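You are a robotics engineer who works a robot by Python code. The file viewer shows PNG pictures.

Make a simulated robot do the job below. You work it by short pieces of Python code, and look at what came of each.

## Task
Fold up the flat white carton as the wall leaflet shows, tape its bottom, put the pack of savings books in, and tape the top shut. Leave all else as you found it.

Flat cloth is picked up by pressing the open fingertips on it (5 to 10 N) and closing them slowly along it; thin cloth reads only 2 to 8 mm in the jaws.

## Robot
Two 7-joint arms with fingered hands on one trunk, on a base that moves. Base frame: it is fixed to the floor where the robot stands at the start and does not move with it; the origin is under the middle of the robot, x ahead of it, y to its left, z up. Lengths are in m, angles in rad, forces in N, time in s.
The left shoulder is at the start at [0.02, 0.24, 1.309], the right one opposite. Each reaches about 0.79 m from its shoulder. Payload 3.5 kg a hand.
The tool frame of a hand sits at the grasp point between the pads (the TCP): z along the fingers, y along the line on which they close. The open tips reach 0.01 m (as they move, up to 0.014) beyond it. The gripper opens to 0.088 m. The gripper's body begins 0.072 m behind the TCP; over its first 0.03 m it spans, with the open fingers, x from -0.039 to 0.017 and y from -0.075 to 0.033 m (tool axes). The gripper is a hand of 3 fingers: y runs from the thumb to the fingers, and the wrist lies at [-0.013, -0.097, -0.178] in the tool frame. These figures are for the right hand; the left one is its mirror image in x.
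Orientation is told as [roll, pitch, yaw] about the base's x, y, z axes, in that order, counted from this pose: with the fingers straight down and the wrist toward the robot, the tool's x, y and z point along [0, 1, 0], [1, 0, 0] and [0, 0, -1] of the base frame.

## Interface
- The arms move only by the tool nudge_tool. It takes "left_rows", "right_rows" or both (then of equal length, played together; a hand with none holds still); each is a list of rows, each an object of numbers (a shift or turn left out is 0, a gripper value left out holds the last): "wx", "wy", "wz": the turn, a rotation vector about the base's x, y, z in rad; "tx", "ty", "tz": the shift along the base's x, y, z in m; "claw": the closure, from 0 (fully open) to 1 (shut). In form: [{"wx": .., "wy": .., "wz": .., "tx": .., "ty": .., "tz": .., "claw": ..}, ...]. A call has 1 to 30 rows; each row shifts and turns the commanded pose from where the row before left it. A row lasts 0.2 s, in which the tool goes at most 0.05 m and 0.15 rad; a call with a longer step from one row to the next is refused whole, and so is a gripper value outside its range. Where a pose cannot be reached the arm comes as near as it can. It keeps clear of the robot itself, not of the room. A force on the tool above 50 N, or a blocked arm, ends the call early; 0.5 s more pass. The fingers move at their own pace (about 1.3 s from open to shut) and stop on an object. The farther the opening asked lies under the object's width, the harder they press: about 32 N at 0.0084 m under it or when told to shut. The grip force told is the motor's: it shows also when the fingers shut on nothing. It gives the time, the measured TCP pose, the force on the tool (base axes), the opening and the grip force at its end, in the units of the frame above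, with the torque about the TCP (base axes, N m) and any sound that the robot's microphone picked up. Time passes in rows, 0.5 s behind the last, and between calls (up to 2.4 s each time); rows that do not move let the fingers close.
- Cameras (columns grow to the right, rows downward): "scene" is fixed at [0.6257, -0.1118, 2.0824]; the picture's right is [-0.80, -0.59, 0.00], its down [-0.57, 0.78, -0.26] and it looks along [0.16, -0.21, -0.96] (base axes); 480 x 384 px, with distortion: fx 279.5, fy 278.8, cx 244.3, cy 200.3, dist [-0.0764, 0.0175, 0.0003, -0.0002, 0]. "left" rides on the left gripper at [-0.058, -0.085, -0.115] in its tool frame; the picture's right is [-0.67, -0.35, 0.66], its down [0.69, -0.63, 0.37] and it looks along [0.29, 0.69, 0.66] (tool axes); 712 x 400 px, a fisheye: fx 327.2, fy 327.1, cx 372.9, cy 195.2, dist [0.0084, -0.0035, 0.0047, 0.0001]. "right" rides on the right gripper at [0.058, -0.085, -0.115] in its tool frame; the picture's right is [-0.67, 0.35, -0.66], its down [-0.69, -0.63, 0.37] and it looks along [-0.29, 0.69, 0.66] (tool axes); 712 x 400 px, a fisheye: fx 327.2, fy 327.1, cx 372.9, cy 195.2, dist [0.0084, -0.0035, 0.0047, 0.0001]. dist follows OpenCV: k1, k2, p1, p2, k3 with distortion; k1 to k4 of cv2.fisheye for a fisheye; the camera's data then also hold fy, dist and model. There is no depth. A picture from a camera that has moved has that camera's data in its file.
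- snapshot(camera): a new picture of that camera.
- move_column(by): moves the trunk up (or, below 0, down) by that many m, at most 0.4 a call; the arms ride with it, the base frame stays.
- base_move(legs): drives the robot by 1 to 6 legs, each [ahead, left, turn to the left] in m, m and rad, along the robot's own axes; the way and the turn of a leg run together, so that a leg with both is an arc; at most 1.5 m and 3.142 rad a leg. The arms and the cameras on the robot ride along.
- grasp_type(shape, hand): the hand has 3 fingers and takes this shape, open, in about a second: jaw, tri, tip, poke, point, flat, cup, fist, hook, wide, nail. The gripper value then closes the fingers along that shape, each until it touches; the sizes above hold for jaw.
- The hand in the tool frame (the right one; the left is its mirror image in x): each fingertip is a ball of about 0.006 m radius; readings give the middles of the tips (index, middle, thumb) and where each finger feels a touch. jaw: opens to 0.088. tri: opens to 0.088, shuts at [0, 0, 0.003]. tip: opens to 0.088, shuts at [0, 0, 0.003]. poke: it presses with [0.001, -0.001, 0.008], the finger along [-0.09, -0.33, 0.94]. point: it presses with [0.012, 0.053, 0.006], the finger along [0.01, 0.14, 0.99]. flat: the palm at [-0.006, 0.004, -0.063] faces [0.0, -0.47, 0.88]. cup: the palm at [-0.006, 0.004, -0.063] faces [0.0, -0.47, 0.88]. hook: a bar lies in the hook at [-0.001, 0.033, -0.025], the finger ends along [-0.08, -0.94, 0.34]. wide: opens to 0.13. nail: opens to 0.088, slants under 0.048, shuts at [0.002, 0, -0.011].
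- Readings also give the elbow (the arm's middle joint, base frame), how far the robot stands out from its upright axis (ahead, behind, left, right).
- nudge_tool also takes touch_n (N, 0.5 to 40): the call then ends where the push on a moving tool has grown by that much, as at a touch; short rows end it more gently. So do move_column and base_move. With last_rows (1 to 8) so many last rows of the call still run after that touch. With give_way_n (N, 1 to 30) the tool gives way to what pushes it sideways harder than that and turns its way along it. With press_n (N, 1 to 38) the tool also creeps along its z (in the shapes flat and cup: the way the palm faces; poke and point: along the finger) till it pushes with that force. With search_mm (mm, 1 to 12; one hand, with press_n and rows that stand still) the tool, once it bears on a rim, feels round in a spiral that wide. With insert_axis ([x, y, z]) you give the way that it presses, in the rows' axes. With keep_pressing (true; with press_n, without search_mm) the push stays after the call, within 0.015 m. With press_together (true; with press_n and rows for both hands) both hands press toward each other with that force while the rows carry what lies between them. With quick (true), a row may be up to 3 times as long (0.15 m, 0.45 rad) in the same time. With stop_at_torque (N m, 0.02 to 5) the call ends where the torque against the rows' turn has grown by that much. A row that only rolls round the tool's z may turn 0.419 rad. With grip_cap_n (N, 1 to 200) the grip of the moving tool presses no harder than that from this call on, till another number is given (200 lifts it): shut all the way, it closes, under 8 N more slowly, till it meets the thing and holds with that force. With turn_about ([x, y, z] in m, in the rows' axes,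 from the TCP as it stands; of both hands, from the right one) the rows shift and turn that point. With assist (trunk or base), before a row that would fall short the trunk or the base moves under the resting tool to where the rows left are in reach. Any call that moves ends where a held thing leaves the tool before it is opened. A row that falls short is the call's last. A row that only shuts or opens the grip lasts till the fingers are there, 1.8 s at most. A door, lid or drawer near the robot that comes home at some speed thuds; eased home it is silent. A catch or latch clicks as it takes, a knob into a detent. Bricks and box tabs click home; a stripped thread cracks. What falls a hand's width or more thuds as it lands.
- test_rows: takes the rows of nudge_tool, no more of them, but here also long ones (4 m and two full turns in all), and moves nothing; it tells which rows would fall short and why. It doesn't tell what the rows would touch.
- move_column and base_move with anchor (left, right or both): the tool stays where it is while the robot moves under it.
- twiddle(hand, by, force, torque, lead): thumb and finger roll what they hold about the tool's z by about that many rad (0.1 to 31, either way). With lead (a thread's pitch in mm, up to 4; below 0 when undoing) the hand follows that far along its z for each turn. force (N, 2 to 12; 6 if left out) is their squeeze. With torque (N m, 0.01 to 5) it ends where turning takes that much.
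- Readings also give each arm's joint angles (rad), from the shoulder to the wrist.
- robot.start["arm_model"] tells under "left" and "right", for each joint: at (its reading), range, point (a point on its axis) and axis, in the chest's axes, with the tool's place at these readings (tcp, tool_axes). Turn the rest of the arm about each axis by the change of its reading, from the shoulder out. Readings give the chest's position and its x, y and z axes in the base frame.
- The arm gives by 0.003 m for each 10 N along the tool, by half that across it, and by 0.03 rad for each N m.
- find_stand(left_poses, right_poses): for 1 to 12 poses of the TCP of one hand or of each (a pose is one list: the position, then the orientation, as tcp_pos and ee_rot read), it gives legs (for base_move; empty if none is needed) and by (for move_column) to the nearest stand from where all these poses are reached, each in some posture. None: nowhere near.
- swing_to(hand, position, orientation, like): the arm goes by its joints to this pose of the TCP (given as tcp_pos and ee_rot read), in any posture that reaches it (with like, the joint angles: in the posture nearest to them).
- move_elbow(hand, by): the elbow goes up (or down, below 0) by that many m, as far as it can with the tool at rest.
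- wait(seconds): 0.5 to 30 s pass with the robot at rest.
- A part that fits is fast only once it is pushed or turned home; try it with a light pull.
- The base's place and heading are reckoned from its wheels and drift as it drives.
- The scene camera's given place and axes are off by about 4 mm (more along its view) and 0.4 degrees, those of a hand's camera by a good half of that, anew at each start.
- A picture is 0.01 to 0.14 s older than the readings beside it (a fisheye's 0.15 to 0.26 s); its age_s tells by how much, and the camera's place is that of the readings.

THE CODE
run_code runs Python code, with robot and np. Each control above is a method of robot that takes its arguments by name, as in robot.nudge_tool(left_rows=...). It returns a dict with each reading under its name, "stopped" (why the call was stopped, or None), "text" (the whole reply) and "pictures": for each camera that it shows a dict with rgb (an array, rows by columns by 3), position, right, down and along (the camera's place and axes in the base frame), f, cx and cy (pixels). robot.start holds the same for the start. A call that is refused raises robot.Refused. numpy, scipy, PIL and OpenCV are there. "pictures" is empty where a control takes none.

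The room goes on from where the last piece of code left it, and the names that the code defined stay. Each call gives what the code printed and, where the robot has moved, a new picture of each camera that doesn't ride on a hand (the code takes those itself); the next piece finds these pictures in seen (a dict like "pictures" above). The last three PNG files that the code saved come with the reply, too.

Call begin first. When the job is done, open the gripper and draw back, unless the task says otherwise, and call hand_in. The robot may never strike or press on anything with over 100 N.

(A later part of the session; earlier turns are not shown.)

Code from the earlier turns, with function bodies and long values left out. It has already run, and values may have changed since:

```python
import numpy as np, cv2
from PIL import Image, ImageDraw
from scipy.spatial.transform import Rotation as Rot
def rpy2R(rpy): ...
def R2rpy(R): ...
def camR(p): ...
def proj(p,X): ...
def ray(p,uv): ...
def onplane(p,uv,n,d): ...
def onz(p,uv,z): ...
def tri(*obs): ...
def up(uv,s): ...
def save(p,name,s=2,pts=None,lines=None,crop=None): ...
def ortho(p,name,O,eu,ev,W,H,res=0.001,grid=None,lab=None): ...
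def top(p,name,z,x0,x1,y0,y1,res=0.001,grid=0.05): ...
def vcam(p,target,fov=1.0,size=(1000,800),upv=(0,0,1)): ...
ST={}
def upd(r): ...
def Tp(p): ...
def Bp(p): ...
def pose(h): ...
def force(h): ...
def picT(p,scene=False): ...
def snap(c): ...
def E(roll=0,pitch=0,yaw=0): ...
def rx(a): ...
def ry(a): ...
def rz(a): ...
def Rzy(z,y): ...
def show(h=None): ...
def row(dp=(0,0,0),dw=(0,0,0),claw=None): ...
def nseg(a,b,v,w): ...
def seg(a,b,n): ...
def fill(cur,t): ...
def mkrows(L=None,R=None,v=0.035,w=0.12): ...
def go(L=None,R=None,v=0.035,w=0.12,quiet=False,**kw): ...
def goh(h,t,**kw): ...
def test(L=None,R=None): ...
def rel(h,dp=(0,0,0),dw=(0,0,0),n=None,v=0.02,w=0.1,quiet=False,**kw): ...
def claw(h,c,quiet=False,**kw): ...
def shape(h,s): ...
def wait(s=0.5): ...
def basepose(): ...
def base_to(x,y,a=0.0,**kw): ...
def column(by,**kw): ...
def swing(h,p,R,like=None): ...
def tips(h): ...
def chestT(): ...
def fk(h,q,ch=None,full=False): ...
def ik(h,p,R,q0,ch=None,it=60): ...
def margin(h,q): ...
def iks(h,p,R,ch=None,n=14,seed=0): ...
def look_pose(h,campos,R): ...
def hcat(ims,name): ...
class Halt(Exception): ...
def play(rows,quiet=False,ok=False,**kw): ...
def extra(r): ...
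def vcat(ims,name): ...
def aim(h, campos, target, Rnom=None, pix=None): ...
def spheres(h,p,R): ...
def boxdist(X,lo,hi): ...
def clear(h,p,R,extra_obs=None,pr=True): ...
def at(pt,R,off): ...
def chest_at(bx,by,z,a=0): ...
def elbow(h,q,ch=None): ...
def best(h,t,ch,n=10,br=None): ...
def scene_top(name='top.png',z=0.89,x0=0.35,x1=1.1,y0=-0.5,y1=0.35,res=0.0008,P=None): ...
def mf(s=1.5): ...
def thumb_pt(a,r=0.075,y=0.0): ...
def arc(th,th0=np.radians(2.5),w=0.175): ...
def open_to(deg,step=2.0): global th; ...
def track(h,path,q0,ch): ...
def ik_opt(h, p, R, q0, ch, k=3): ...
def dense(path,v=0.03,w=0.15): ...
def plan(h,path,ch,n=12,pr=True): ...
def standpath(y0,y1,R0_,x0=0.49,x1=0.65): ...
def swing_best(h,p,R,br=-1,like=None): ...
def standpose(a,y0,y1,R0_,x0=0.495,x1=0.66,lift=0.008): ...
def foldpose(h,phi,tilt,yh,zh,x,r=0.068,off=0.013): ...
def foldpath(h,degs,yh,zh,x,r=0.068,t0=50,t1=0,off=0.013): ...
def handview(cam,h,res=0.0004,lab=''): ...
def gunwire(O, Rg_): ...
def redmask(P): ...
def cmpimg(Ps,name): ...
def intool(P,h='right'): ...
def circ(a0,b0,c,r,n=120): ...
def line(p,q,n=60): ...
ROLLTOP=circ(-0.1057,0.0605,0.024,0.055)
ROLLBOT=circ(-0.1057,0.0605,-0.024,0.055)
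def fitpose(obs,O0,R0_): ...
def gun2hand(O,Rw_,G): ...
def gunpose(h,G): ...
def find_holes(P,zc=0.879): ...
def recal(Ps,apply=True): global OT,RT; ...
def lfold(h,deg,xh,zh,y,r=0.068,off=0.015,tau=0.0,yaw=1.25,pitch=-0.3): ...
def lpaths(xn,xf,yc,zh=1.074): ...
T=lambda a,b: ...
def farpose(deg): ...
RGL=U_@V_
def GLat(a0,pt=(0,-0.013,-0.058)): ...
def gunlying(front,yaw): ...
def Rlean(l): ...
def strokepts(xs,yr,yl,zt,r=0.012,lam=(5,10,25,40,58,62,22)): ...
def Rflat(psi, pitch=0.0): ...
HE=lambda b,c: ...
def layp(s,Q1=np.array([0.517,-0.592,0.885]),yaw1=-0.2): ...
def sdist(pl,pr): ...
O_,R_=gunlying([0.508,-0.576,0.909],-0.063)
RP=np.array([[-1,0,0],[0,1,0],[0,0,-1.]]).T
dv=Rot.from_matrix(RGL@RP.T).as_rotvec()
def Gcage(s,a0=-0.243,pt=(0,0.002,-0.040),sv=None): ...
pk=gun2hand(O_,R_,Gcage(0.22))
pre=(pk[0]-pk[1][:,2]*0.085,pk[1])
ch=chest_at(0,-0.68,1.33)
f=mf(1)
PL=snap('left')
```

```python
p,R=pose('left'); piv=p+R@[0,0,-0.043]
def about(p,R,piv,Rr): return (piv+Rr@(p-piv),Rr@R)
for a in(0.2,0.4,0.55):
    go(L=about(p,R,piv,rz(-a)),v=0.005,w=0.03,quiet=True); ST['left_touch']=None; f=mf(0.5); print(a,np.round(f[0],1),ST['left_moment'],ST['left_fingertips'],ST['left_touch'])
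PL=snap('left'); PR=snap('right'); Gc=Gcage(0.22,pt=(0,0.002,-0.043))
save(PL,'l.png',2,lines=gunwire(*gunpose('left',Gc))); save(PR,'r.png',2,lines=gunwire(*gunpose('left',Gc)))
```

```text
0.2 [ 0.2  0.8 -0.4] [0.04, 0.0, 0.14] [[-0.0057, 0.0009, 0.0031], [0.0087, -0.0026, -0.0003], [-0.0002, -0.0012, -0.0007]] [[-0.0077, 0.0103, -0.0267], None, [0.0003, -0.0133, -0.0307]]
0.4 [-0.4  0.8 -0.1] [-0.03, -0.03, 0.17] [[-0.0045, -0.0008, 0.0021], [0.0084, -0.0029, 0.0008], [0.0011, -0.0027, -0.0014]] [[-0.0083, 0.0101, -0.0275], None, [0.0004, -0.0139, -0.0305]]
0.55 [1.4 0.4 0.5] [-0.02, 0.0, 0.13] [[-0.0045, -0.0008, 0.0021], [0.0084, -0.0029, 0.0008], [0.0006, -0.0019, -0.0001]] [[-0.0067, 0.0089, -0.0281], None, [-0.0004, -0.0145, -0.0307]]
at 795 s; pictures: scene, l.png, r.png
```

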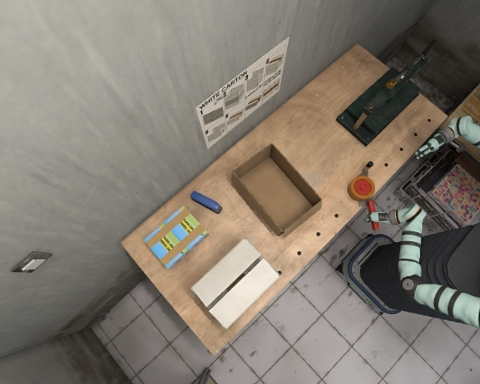

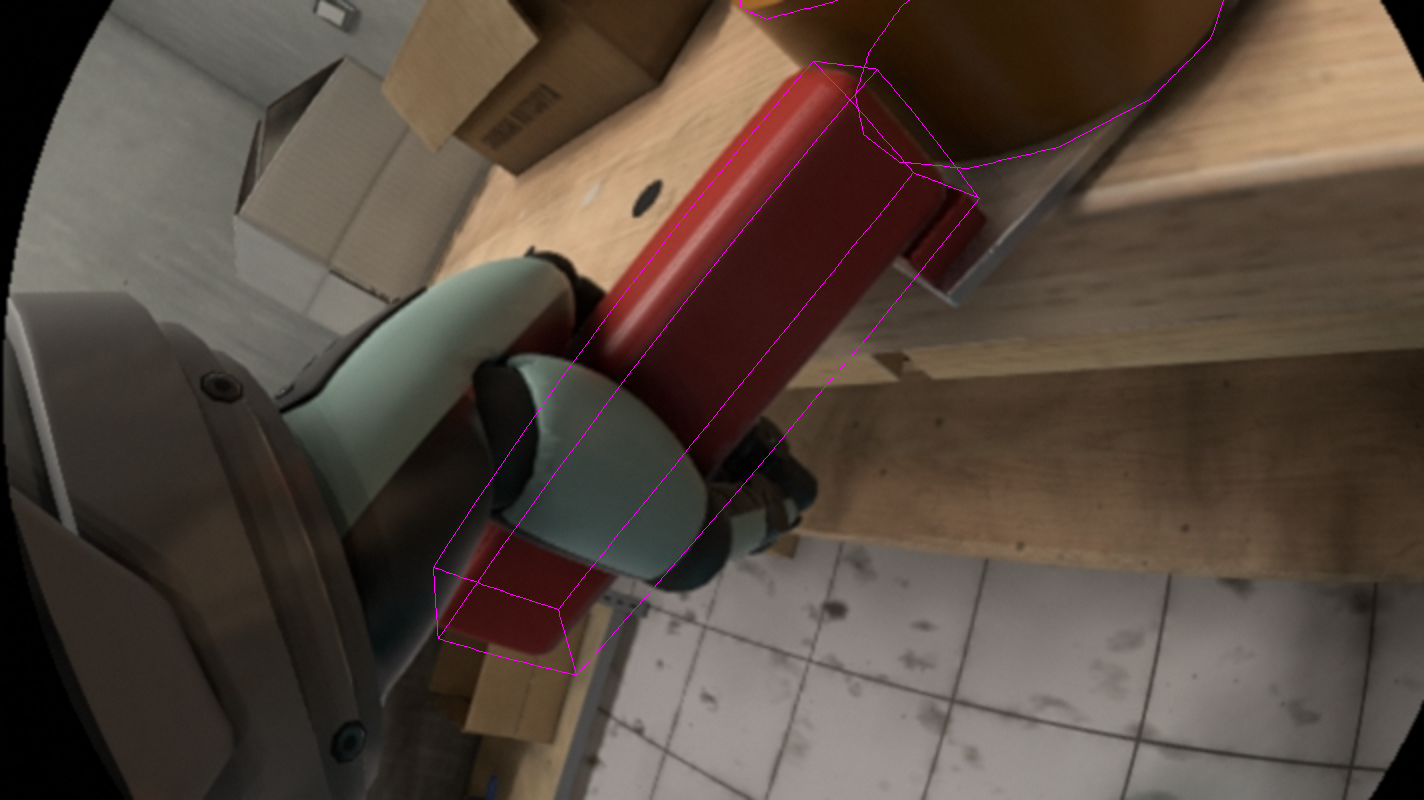

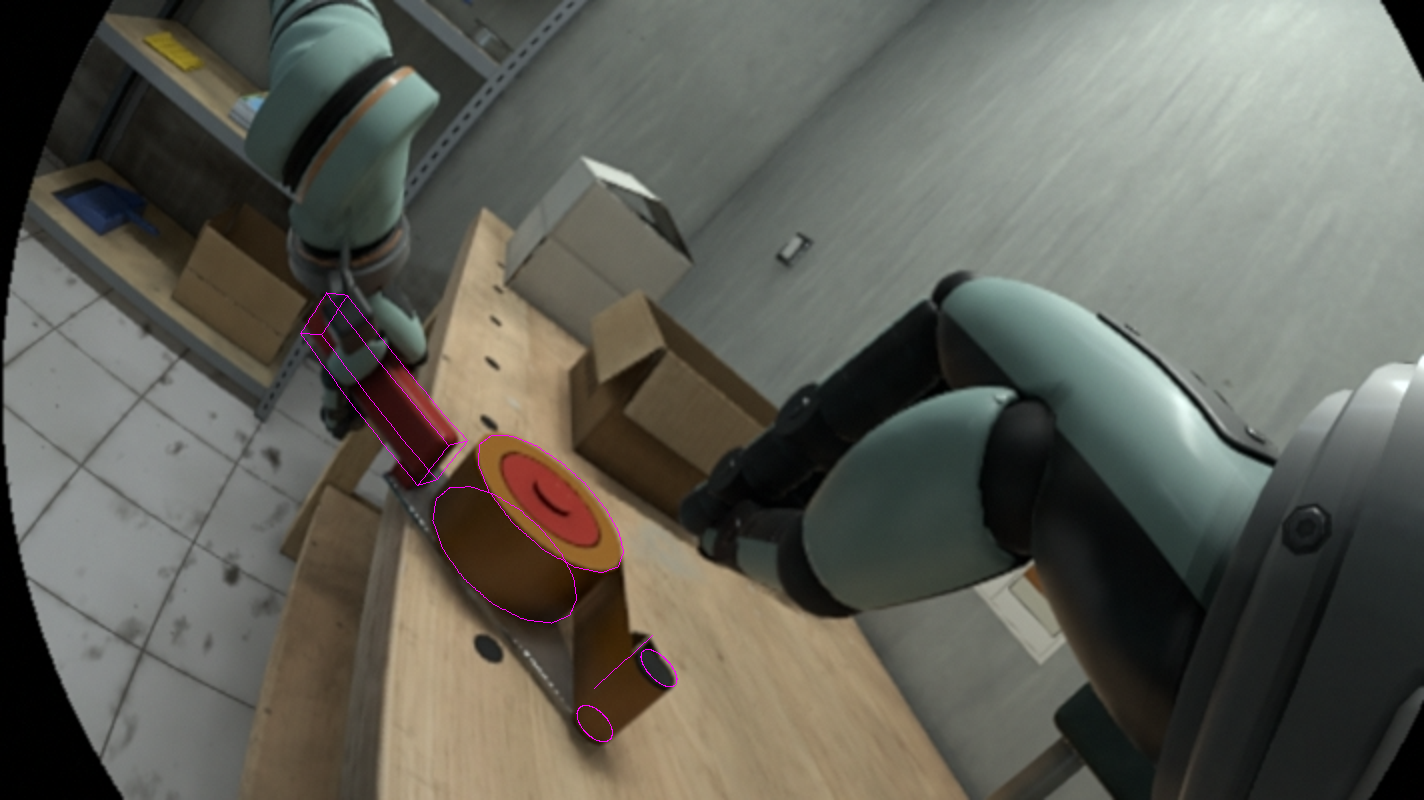

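```python
ST['left_touch']=None
shape('left','fist'); f=mf(1.5); print(np.round(f[0],1),ST['left_moment'],ST['left_fingertips'],ST['left_touch'])
PL=snap('left'); PR=snap('right')
save(PL,'l.png',2,lines=gunwire(*gunpose('left',GLat(-0.243)))); save(PR,'r.png',2,lines=gunwire(*gunpose('left',GLat(-0.243))))
```

```text
>> left_touch: [[-0.0049, -0.0013, -0.0271], [0.0058, -0.0079, -0.0287], [-0.0131, -0.015, -0.0632]]
[1.5 1.9 5.6] [0.33, -1.09, 0.11] [[-0.0038, -0.0072, -0.0327], [0.0092, -0.005, -0.0339], [-0.0219, 0.0098, -0.0163]] [[-0.0037, -0.0085, -0.0349], [0.0083, -0.009, -0.0346], [-0.0079, -0.0162, -0.0613]]
at 799 s; pictures: scene, l.png, r.png
```

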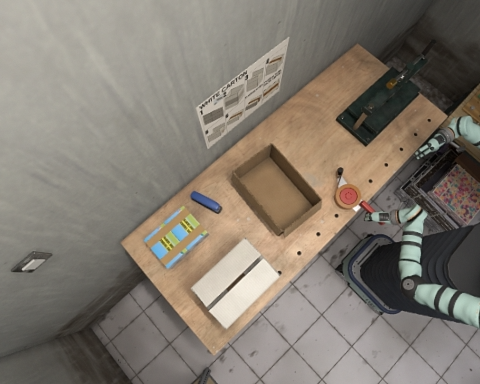

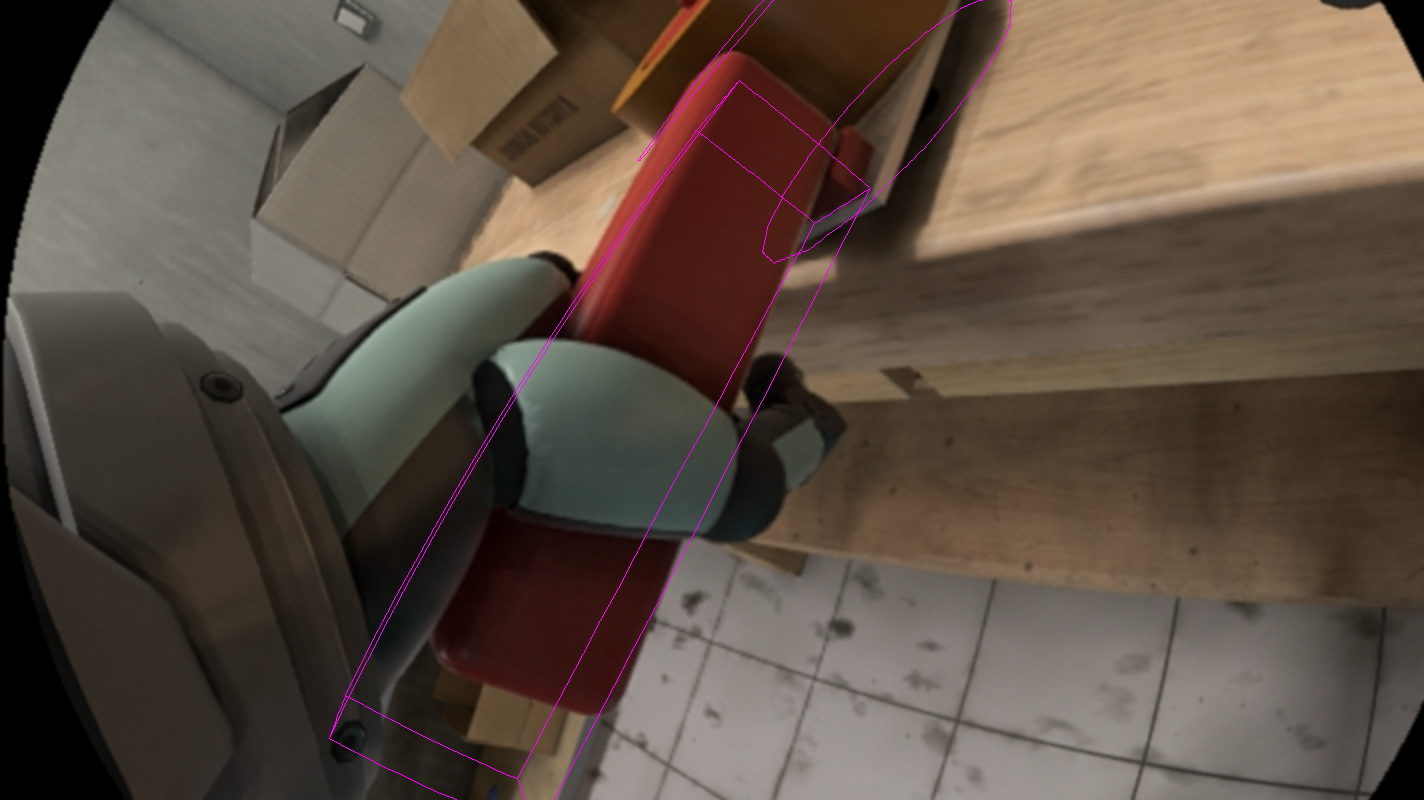

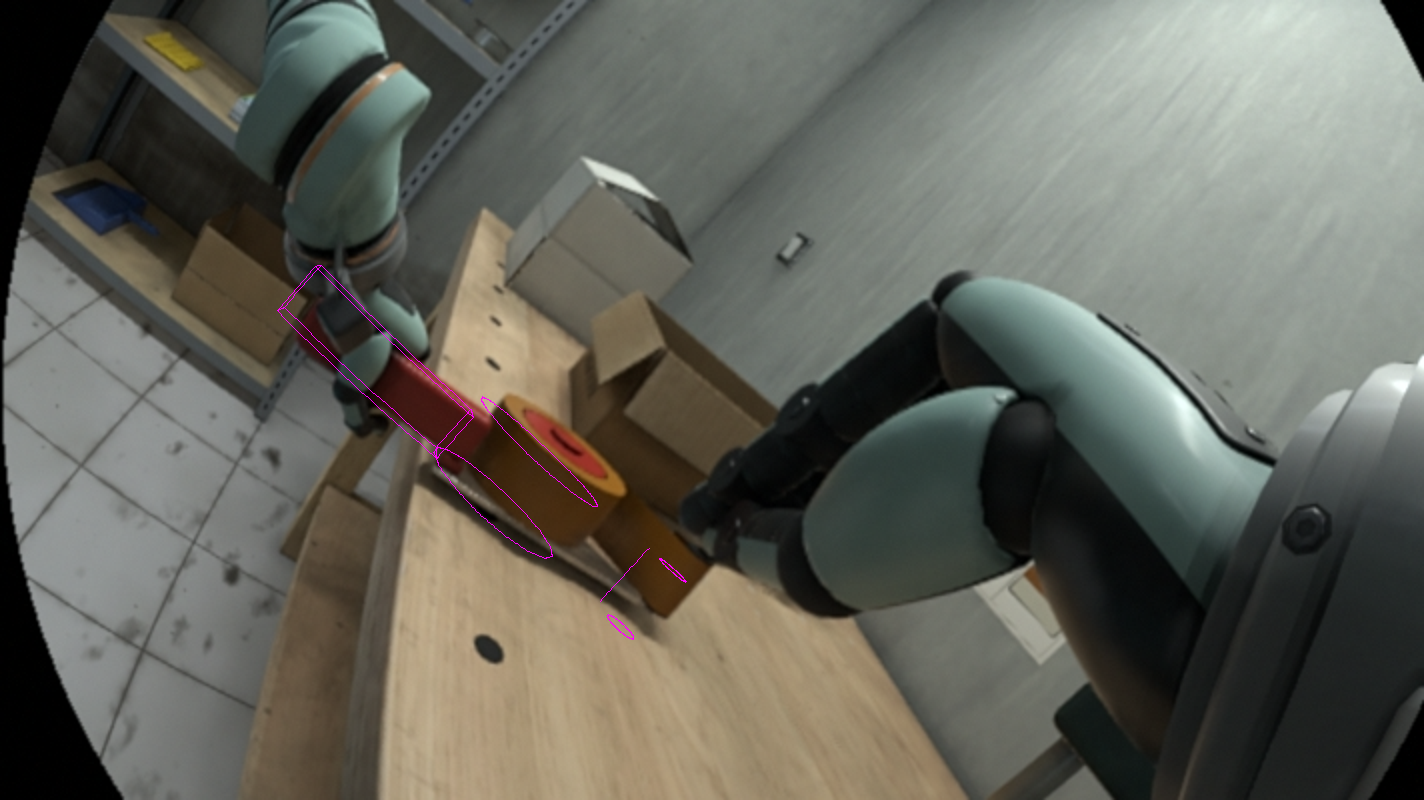

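```python
for dz in (0.01,0.015,0.03):
    rel('left',(0,0,dz),v=0.005,quiet=True); ST['left_touch']=None; f=mf(0.8); print(np.round(f[0],1),ST['left_moment'],ST['left_fingertips'],ST['left_touch'])
PL=snap('left'); PR=snap('right')
save(PL,'l.png',2,lines=gunwire(*gunpose('left',GLat(-0.258)))); save(PR,'r.png',2,lines=gunwire(*gunpose('left',GLat(-0.258))))
```

```text
[1.  1.4 1.2] [0.21, -0.4, 0.14] [[-0.0042, -0.0089, -0.0333], [0.0076, -0.0052, -0.0341], [-0.0232, 0.0102, -0.0156]] [[-0.0045, -0.0076, -0.0349], [0.0071, -0.0091, -0.035], [-0.009, -0.017, -0.0579]]
[ 0.2  0.3 -2.4] [0.12, 0.22, 0.03] [[-0.004, -0.0085, -0.0341], [0.0081, -0.0051, -0.035], [-0.0223, 0.0101, -0.0151]] [[-0.0038, -0.0087, -0.0361], [0.0074, -0.0089, -0.0356], [-0.0103, -0.0182, -0.0532]]
[ 0.1 -0.2 -4. ] [0.08, 0.47, -0.02] [[-0.0043, -0.01, -0.0347], [0.0073, -0.0042, -0.0359], [-0.0223, 0.0093, -0.014]] [[-0.0035, -0.0094, -0.0373], [0.007, -0.0079, -0.037], [-0.0101, -0.0187, -0.0512]]
at 805 s; pictures: scene, l.png, r.png
```

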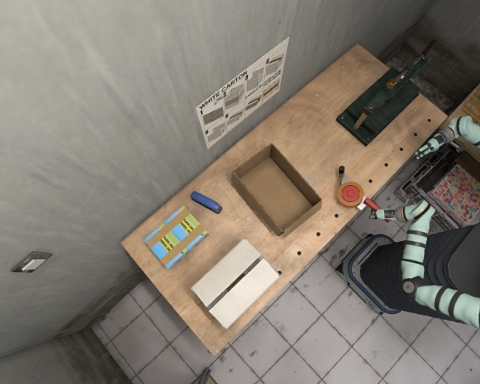

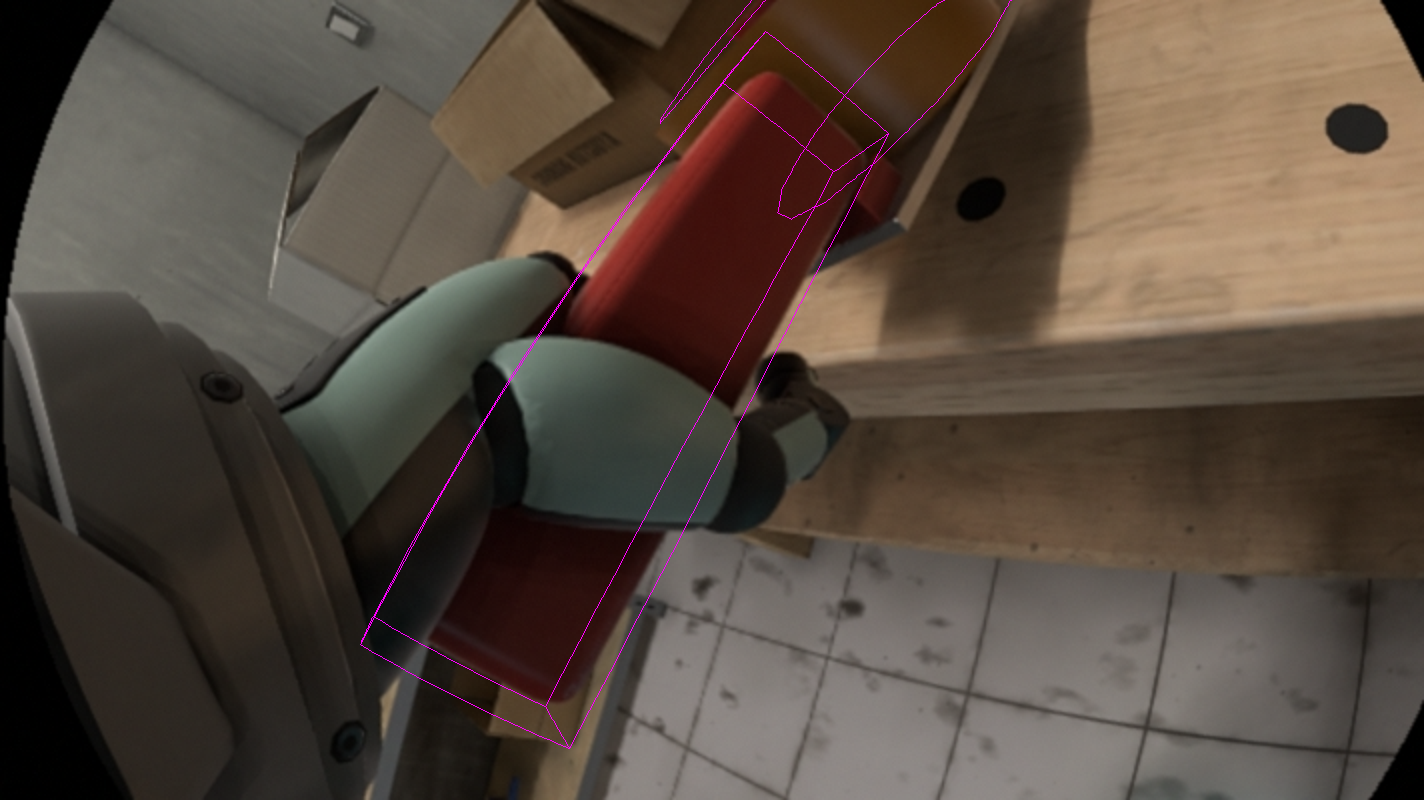

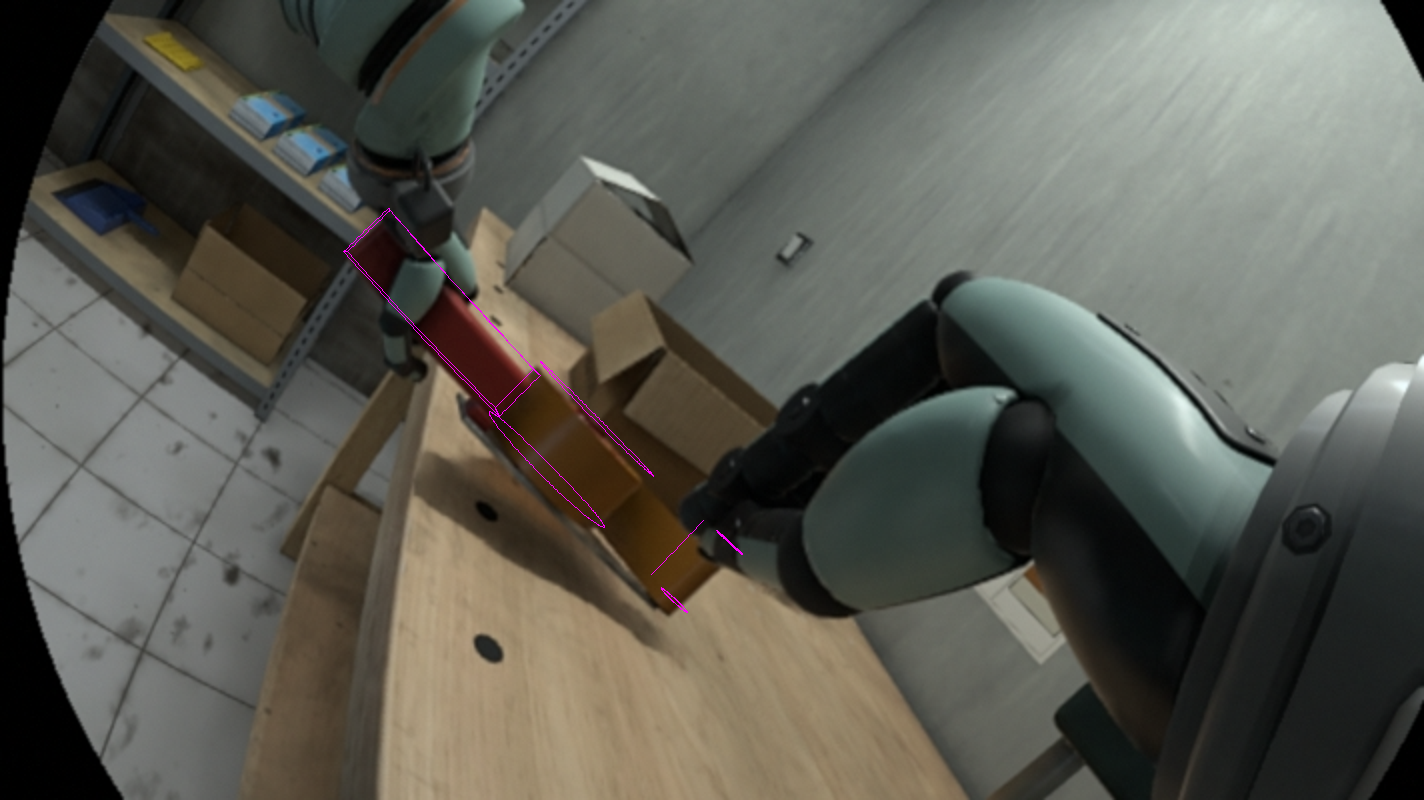

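```python
Pa=snap('left'); mf(5); Pb=snap('left'); cmpimg([Pa,Pb],'c.png')
GL=GLat(-0.25)
p,R=pose('left')
P1=(np.array([0.45,-0.52,1.08]),R)
P2=gun2hand([0.62,-0.64,1.15],rz(-1.1),GL)
P3=gun2hand([0.58,-0.66,1.17],Rlean(75),GL)
P4=gun2hand([0.58,-0.58,1.12],Rlean(30),GL)
for P_ in(P1,P2,P3,P4): print(np.round(P_[0],3), np.round(P_[0]+P_[1]@[0.013,-0.097,-0.178],3))
ch=chest_at(0,-0.68,1.33)
plan('left',[(p,R),P1,P2,P3,P4],ch,n=4); test(L=[P1,P2,P3,P4])
```

```text
[ 0.45 -0.52  1.08] [ 0.364 -0.59   1.25 ]
[ 0.571 -0.407  1.102] [ 0.417 -0.365  1.228]
[ 0.628 -0.454  1.289] [ 0.502 -0.32   1.203]
[ 0.628 -0.519  1.35 ] [ 0.502 -0.363  1.384]
left 0.24 [ 0.37  0.08 -0.67  1.58  0.32 -2.18  2.21] -> [ 1.13  1.04 -0.78  1.43 -0.97  0.71  0.34] elb [ 0.14 -0.44  1.06] [ 0.25 -0.24  1.32]
TEST 14 every row is in reach
left fingertips at the last pose, as now bent (base frame): [[0.49, -0.616, 1.35], [0.485, -0.623, 1.361], [0.497, -0.642, 1.327]]
at 810 s; pictures: scene, c.png
```

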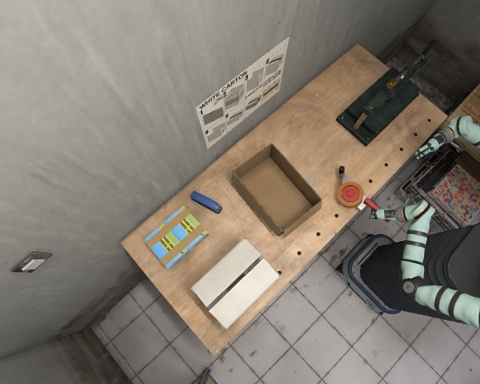

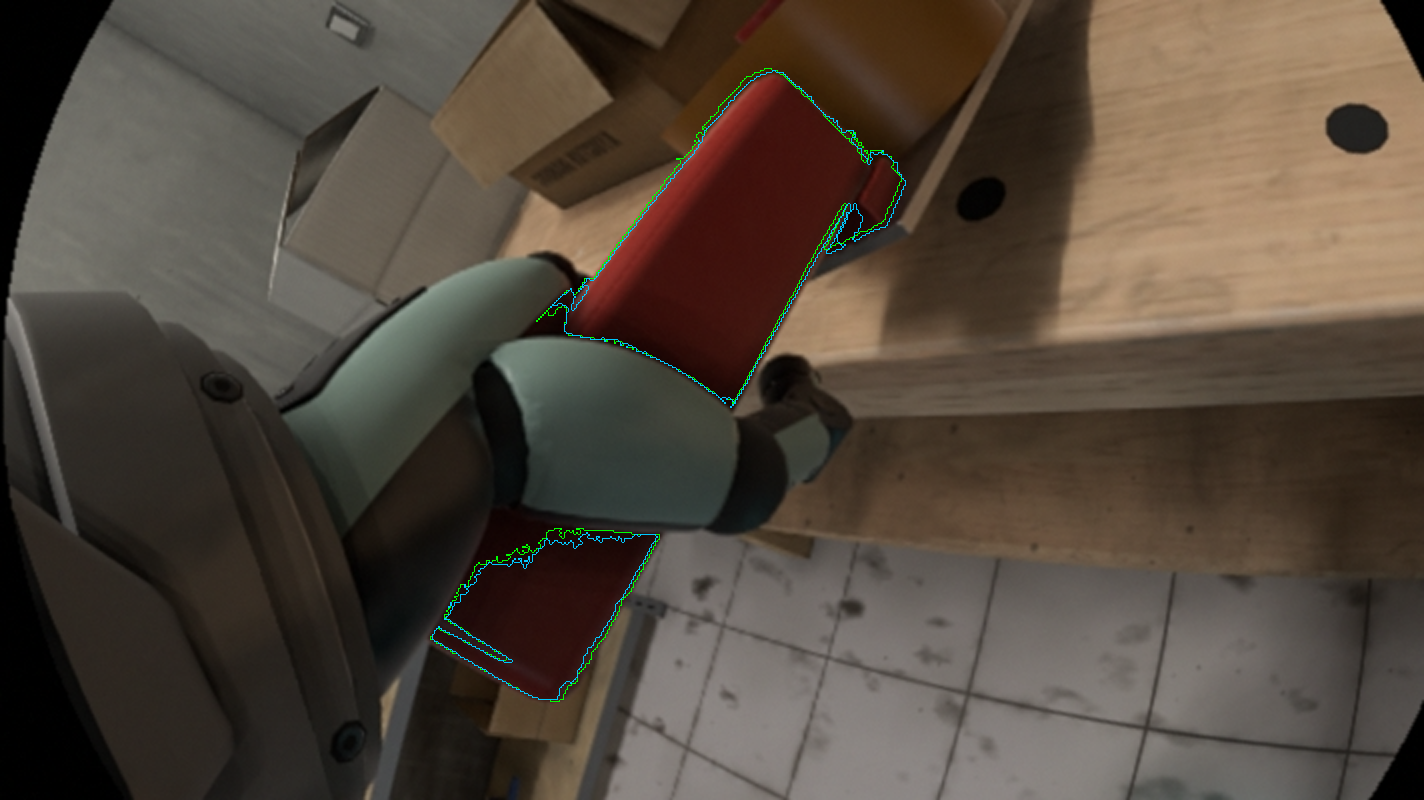

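```python
go(L=[P1,P2],v=0.03,w=0.09,quiet=True); Pc=snap('left'); print(ST['left_force'],ST['left_moment'])
go(L=[P3,P4],v=0.03,w=0.09); ST['left_touch']=None; f=mf(1); print(np.round(f[0],1),ST['left_moment'],ST['left_fingertips'],ST['left_touch'])
Pd=snap('left'); cmpimg([Pb,Pc,Pd],'c.png')
PR=snap('right'); save(PR,'r.png',2,lines=gunwire(*gunpose('left',GL)))
```

```text
[1.1, 0.0, -3.6] [0.46, 0.12, -0.01]
   >> left_touch: [[-0.0041, -0.012, -0.0388], [0.0051, -0.0092, -0.0388], [-0.0118, -0.0201, -0.0445]]
left p [ 0.6298 -0.5197  1.3515] rpy [ 1.543  0.193 -1.993] F [ 0.   0.  -3.6] M [ 0.19 -0.13 -0.01] w 0.0 g 0.1 fist q [ 1.12  1.05 -0.75  1.44 -1.    0.74  0.36]
[ 0.1 -0.3 -4. ] [0.18, -0.15, 0.02] [[-0.0038, -0.0127, -0.0373], [0.0087, -0.0048, -0.0367], [-0.0229, 0.0073, -0.0139]] [[-0.0037, -0.0129, -0.0387], [0.0052, -0.0096, -0.0386], [-0.0115, -0.0198, -0.0448]]
at 821 s; pictures: scene, c.png, r.png
```

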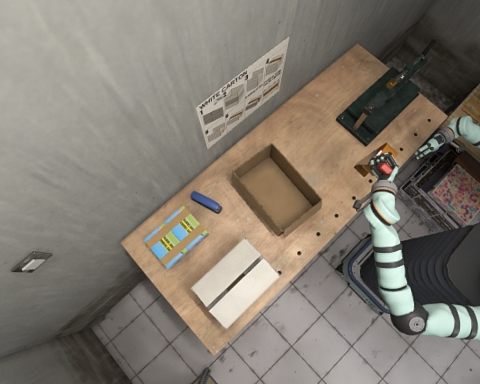

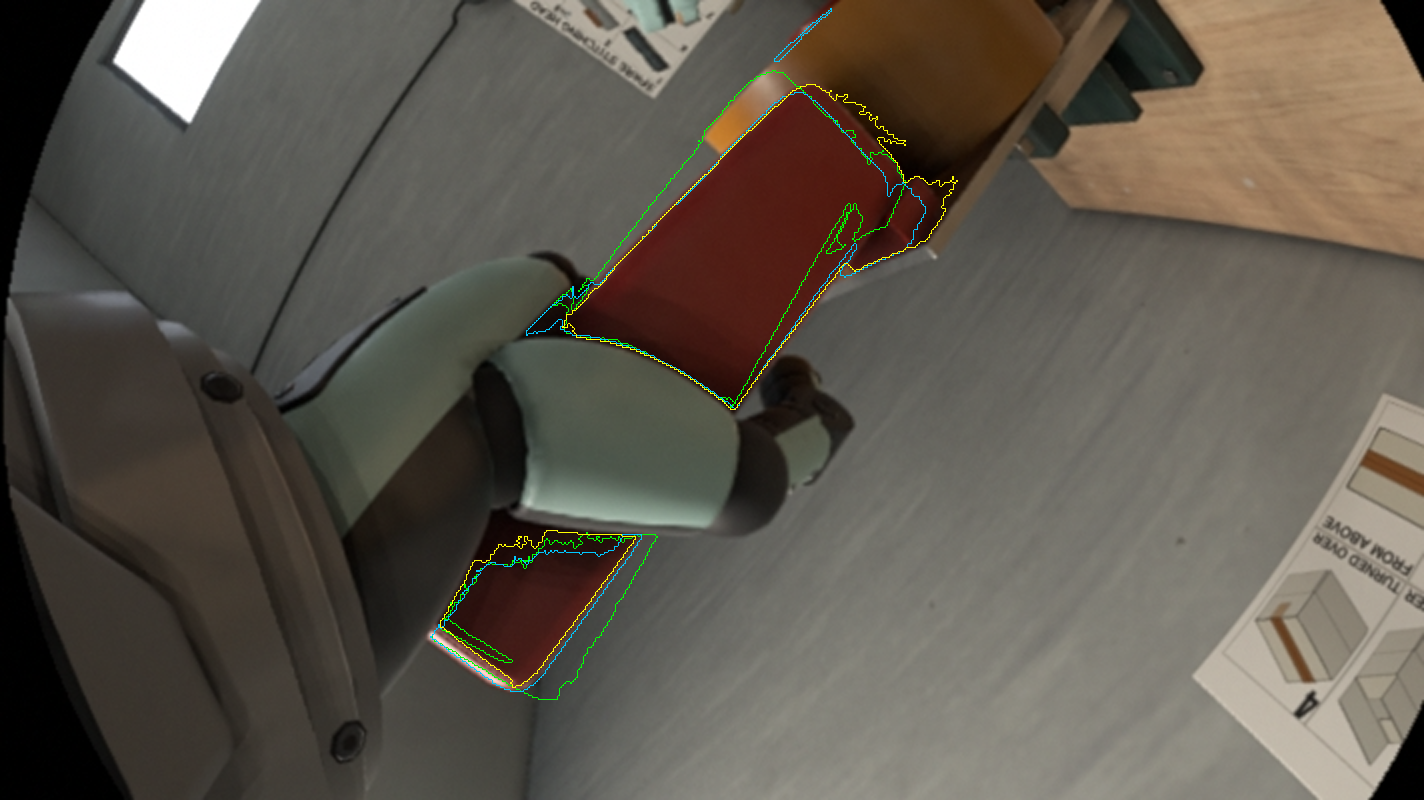

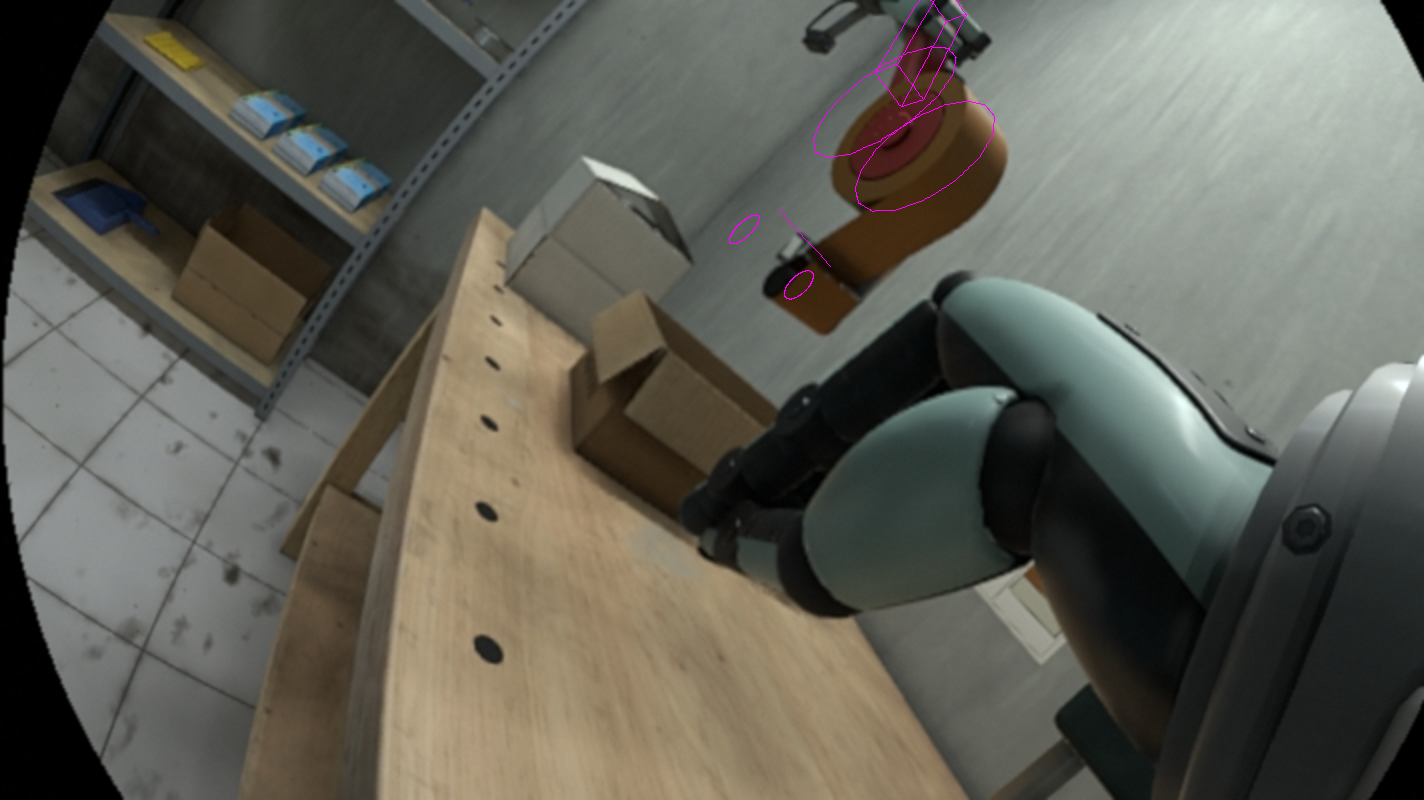

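```python
PRa=PR
v2=aim('right',[0.40,-0.74,1.12],[0.61,-0.58,1.17],Rnom=E(0,-0.9,0.6),pix=(220,190))
print(np.round(v2[0],3),R2rpy(v2[1])); clear('right',*v2); print(sdist(pose('left'),v2))
gb={'gun':([0.56,-0.65,1.09],[0.66,-0.47,1.36])}; clear('right',*v2,extra_obs=gb); test(R=[v2])
```

```text
[ 0.545 -0.713  1.165] [ 0.0697 -1.26    0.5284]
clear right [(0.173, 'green', 'thumbbase'), (0.211, 'table', 'wrist'), (0.313, 'brown', 'thumbbase')]
(np.float64(0.25), 'knuckle', 'knuckle')
clear right [(0.099, 'gun', 'knuckle'), (0.173, 'green', 'thumbbase'), (0.211, 'table', 'wrist')]
TEST 3 every row is in reach
right fingertips at the last pose, as now bent (base frame): [[0.387, -0.813, 1.166], [0.393, -0.826, 1.166], [0.388, -0.82, 1.165]]
at 821 s; pictures: scene
```

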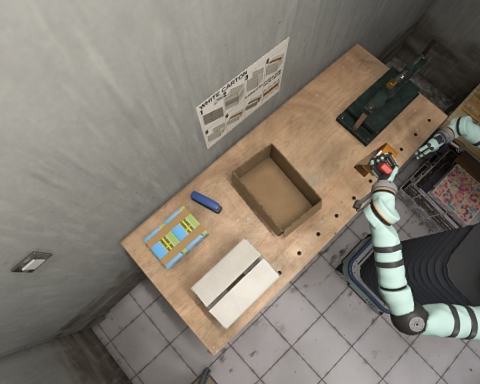

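```python
go(R=v2,v=0.03,w=0.1)
PRb=snap('right'); PLb=snap('left'); save(PRb,'r.png',2,lines=gunwire(*gunpose('left',GL)))
V=vcam(PRb,[0.61,-0.58,1.13],fov=0.5); Image.fromarray(V['rgb']).save('v.png')
cmpimg([Pd,PLb],'c.png')
```

```text
>> left_touch: [[-0.0046, -0.0117, -0.0393], [0.005, -0.0091, -0.0387], [-0.0116, -0.02, -0.045]]
right p [ 0.545  -0.7121  1.1659] rpy [ 0.068 -1.26   0.534] F [ 0.7  0.2 -1.2] M [-0.03  0.   -0.03] w 0.0 g 10.1 jaw q [ 0.29  0.1  -0.29  1.72  1.64 -0.2  -1.26]
at 824 s; pictures: scene, r.png, v.png, c.png
```

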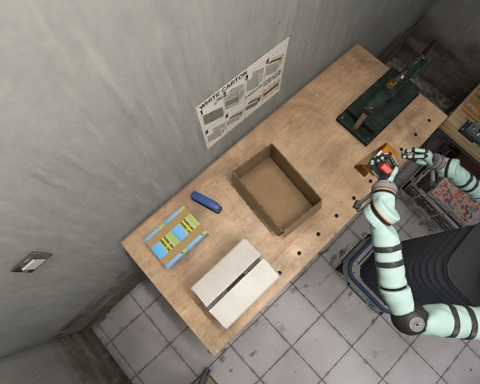

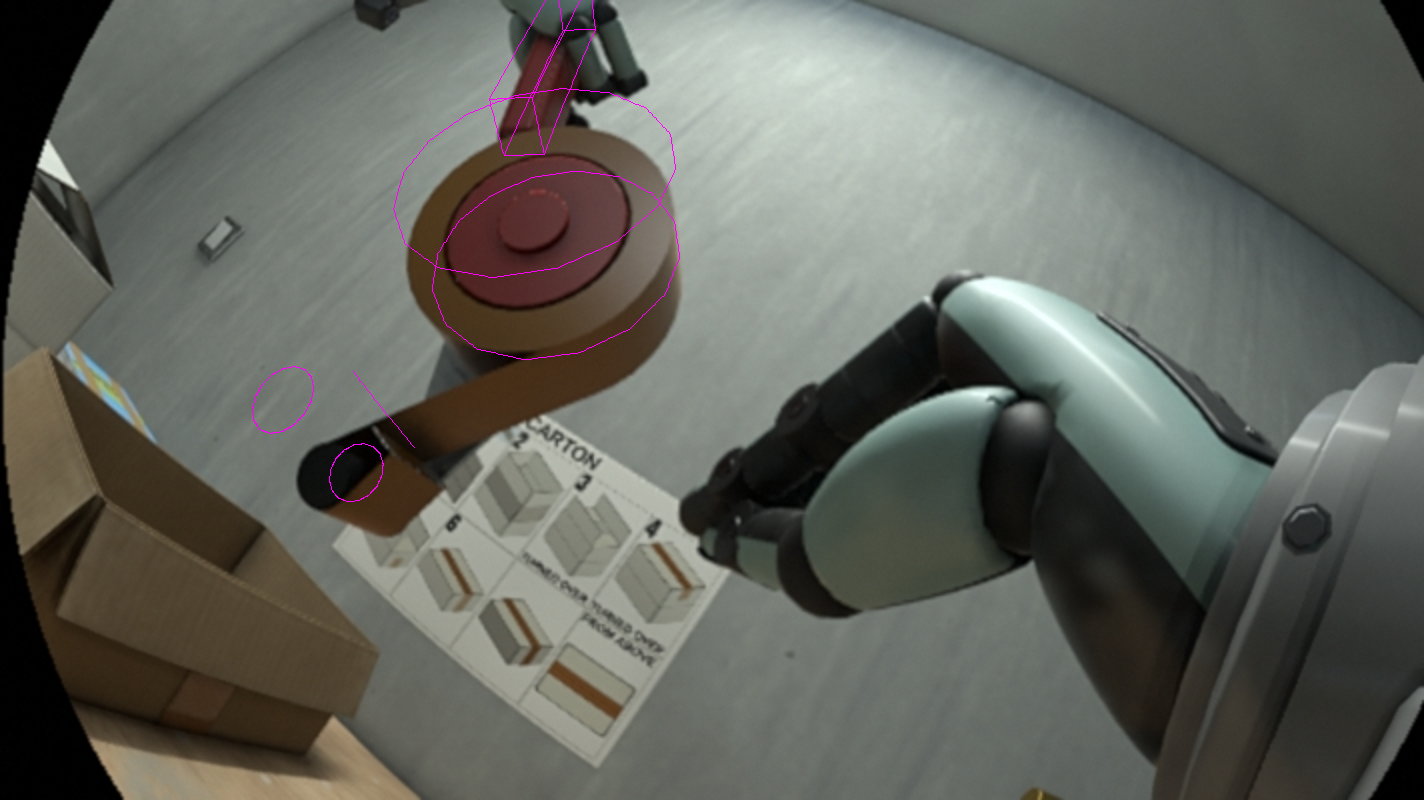

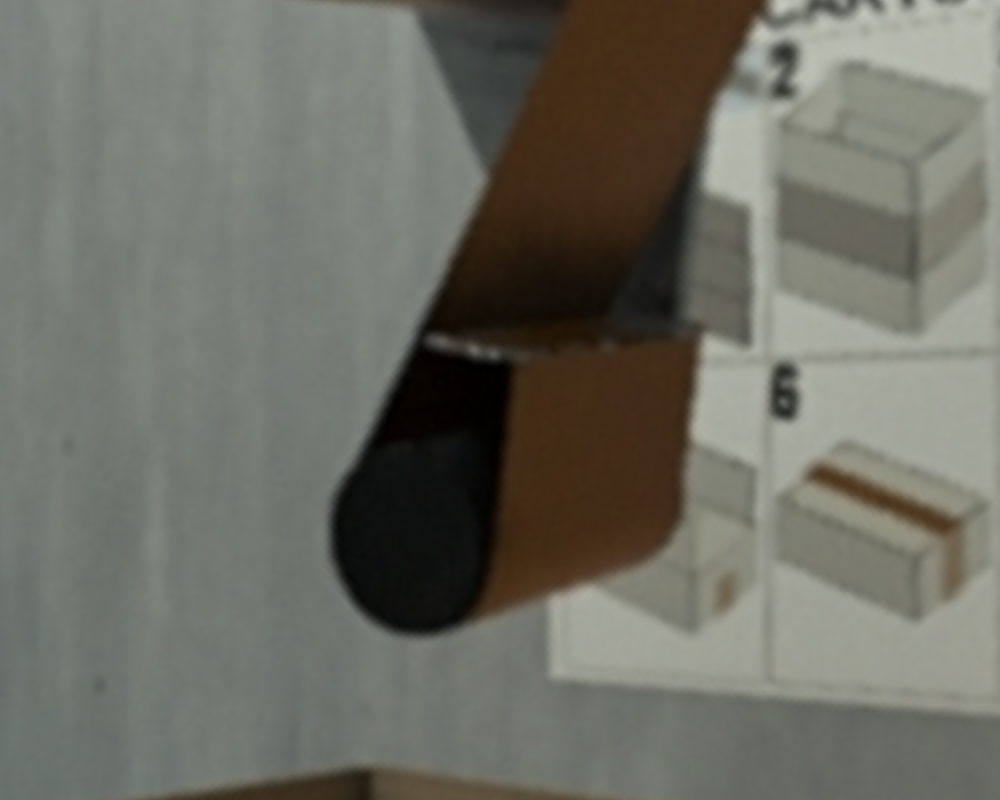

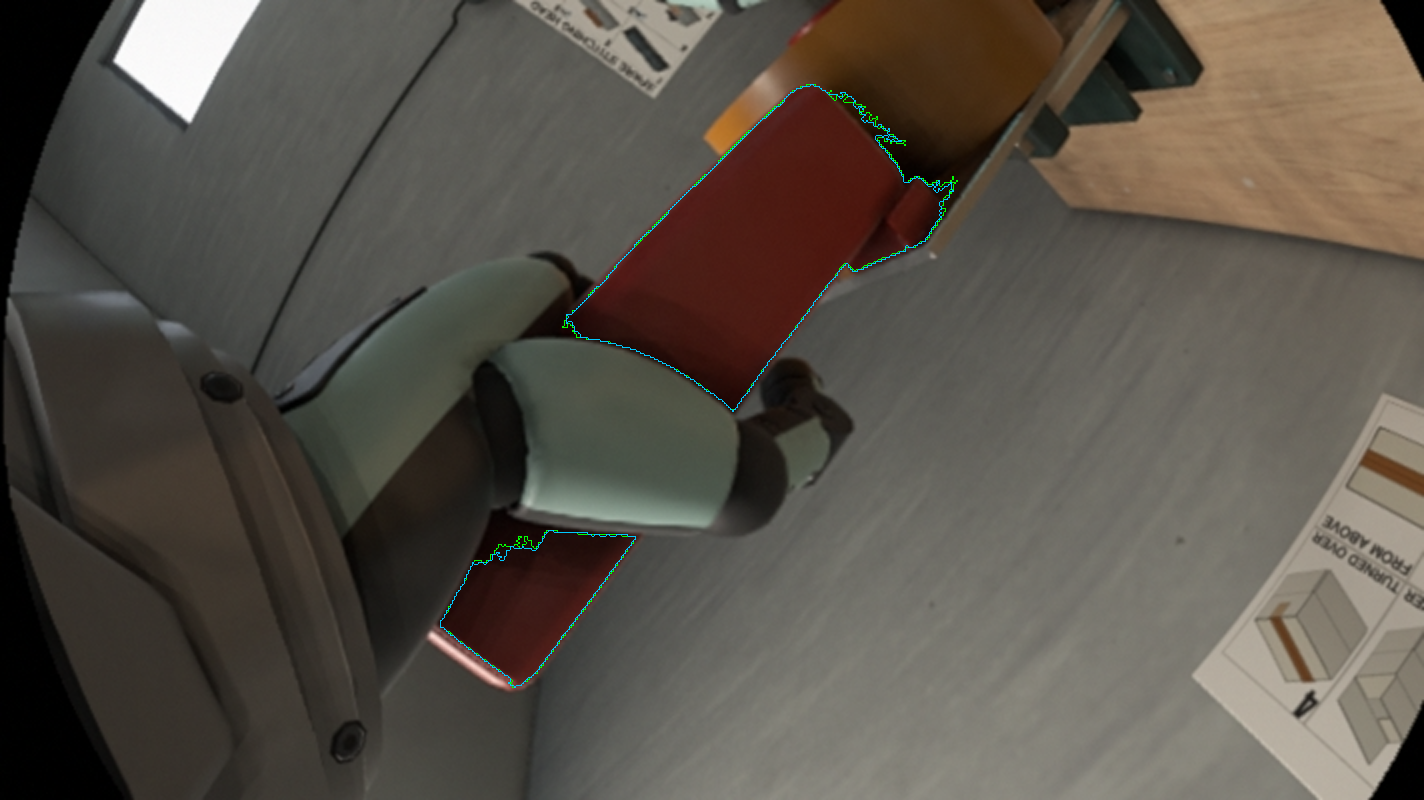

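```python
obs=[(V,[0,0,0.027],np.array([413,535.])),(V,[-0.0116,0.0234,0.026],np.array([520,357.])),(V,[-0.0116,0.0234,-0.026],np.array([697,328.]))]
obs+=[(PRb,ROLLTOP,up(u,2)) for u in[(407,265),(440,185),(560,126),(650,155),(676,225),(620,325),(530,356),(440,335)]]
obs+=[(PRa,[0,0,0.027],up((786,277),2))]+[(PRa,ROLLTOP,up(u,2)) for u in[(832,172),(880,92),(945,72),(966,105),(930,170),(860,206)]]
obs+=[(PRb,ROLLBOT,up(u,2)) for u in[(681,290),(640,365)]]+[(PRa,ROLLBOT,up(u,2)) for u in[(1007,160),(985,205)]]
obs+=[(PLb,HE(0.025,0.015),up(u,2)) for u in[(760,120),(590,297)]]+[(PLb,HE(0.025,-0.015),up(u,2)) for u in[(835,278),(740,402),(545,660)]]
Of,Rf_=fitpose(obs,*gunpose('left',GL))
p,R=pose('left'); GL=(R.T@(Of-p),R.T@Rf_); print(np.round(Of,3),np.round(Rf_.T,3)); print(np.round(GL[0],3),np.round(GL[1].T,3))
for a in(-0.165,-0.25,-0.296): print(a,np.round(GL[0]+GL[1]@[a,0.0335,0],3))
save(PRb,'r.png',2,lines=gunwire(Of,Rf_)); save(PLb,'l.png',2,lines=gunwire(Of,Rf_)); save(PRa,'r2.png',2,lines=gunwire(Of,Rf_))
```

```text
res [ 3.7 -0.1  1.3 -1.   1.2  0.4 -1.1 -3.1 -0.4  1.4 -0.5  1.5  0.9  2.1 -5.8  1.5 -3.2 -0.7  0.3 -1.6 -0.5  1.9  2.1 -0.1  0.9  0.3  3.6  3.9 -1.8 -1.6 -2.1]
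[ 0.615 -0.583  1.116] [[ 0.155 -0.51  -0.846]
 [ 0.046 -0.852  0.522]
 [-0.987 -0.12  -0.109]]
[-0.217  0.109  0.019] [[-0.744  0.556  0.372]
 [ 0.668  0.644  0.373]
 [-0.032  0.525 -0.85 ]]
-0.165 [-0.072  0.039 -0.03 ]
-0.25 [-0.009 -0.008 -0.061]
-0.296 [ 0.025 -0.034 -0.078]
at 824 s; pictures: r.png, l.png, r2.png
```

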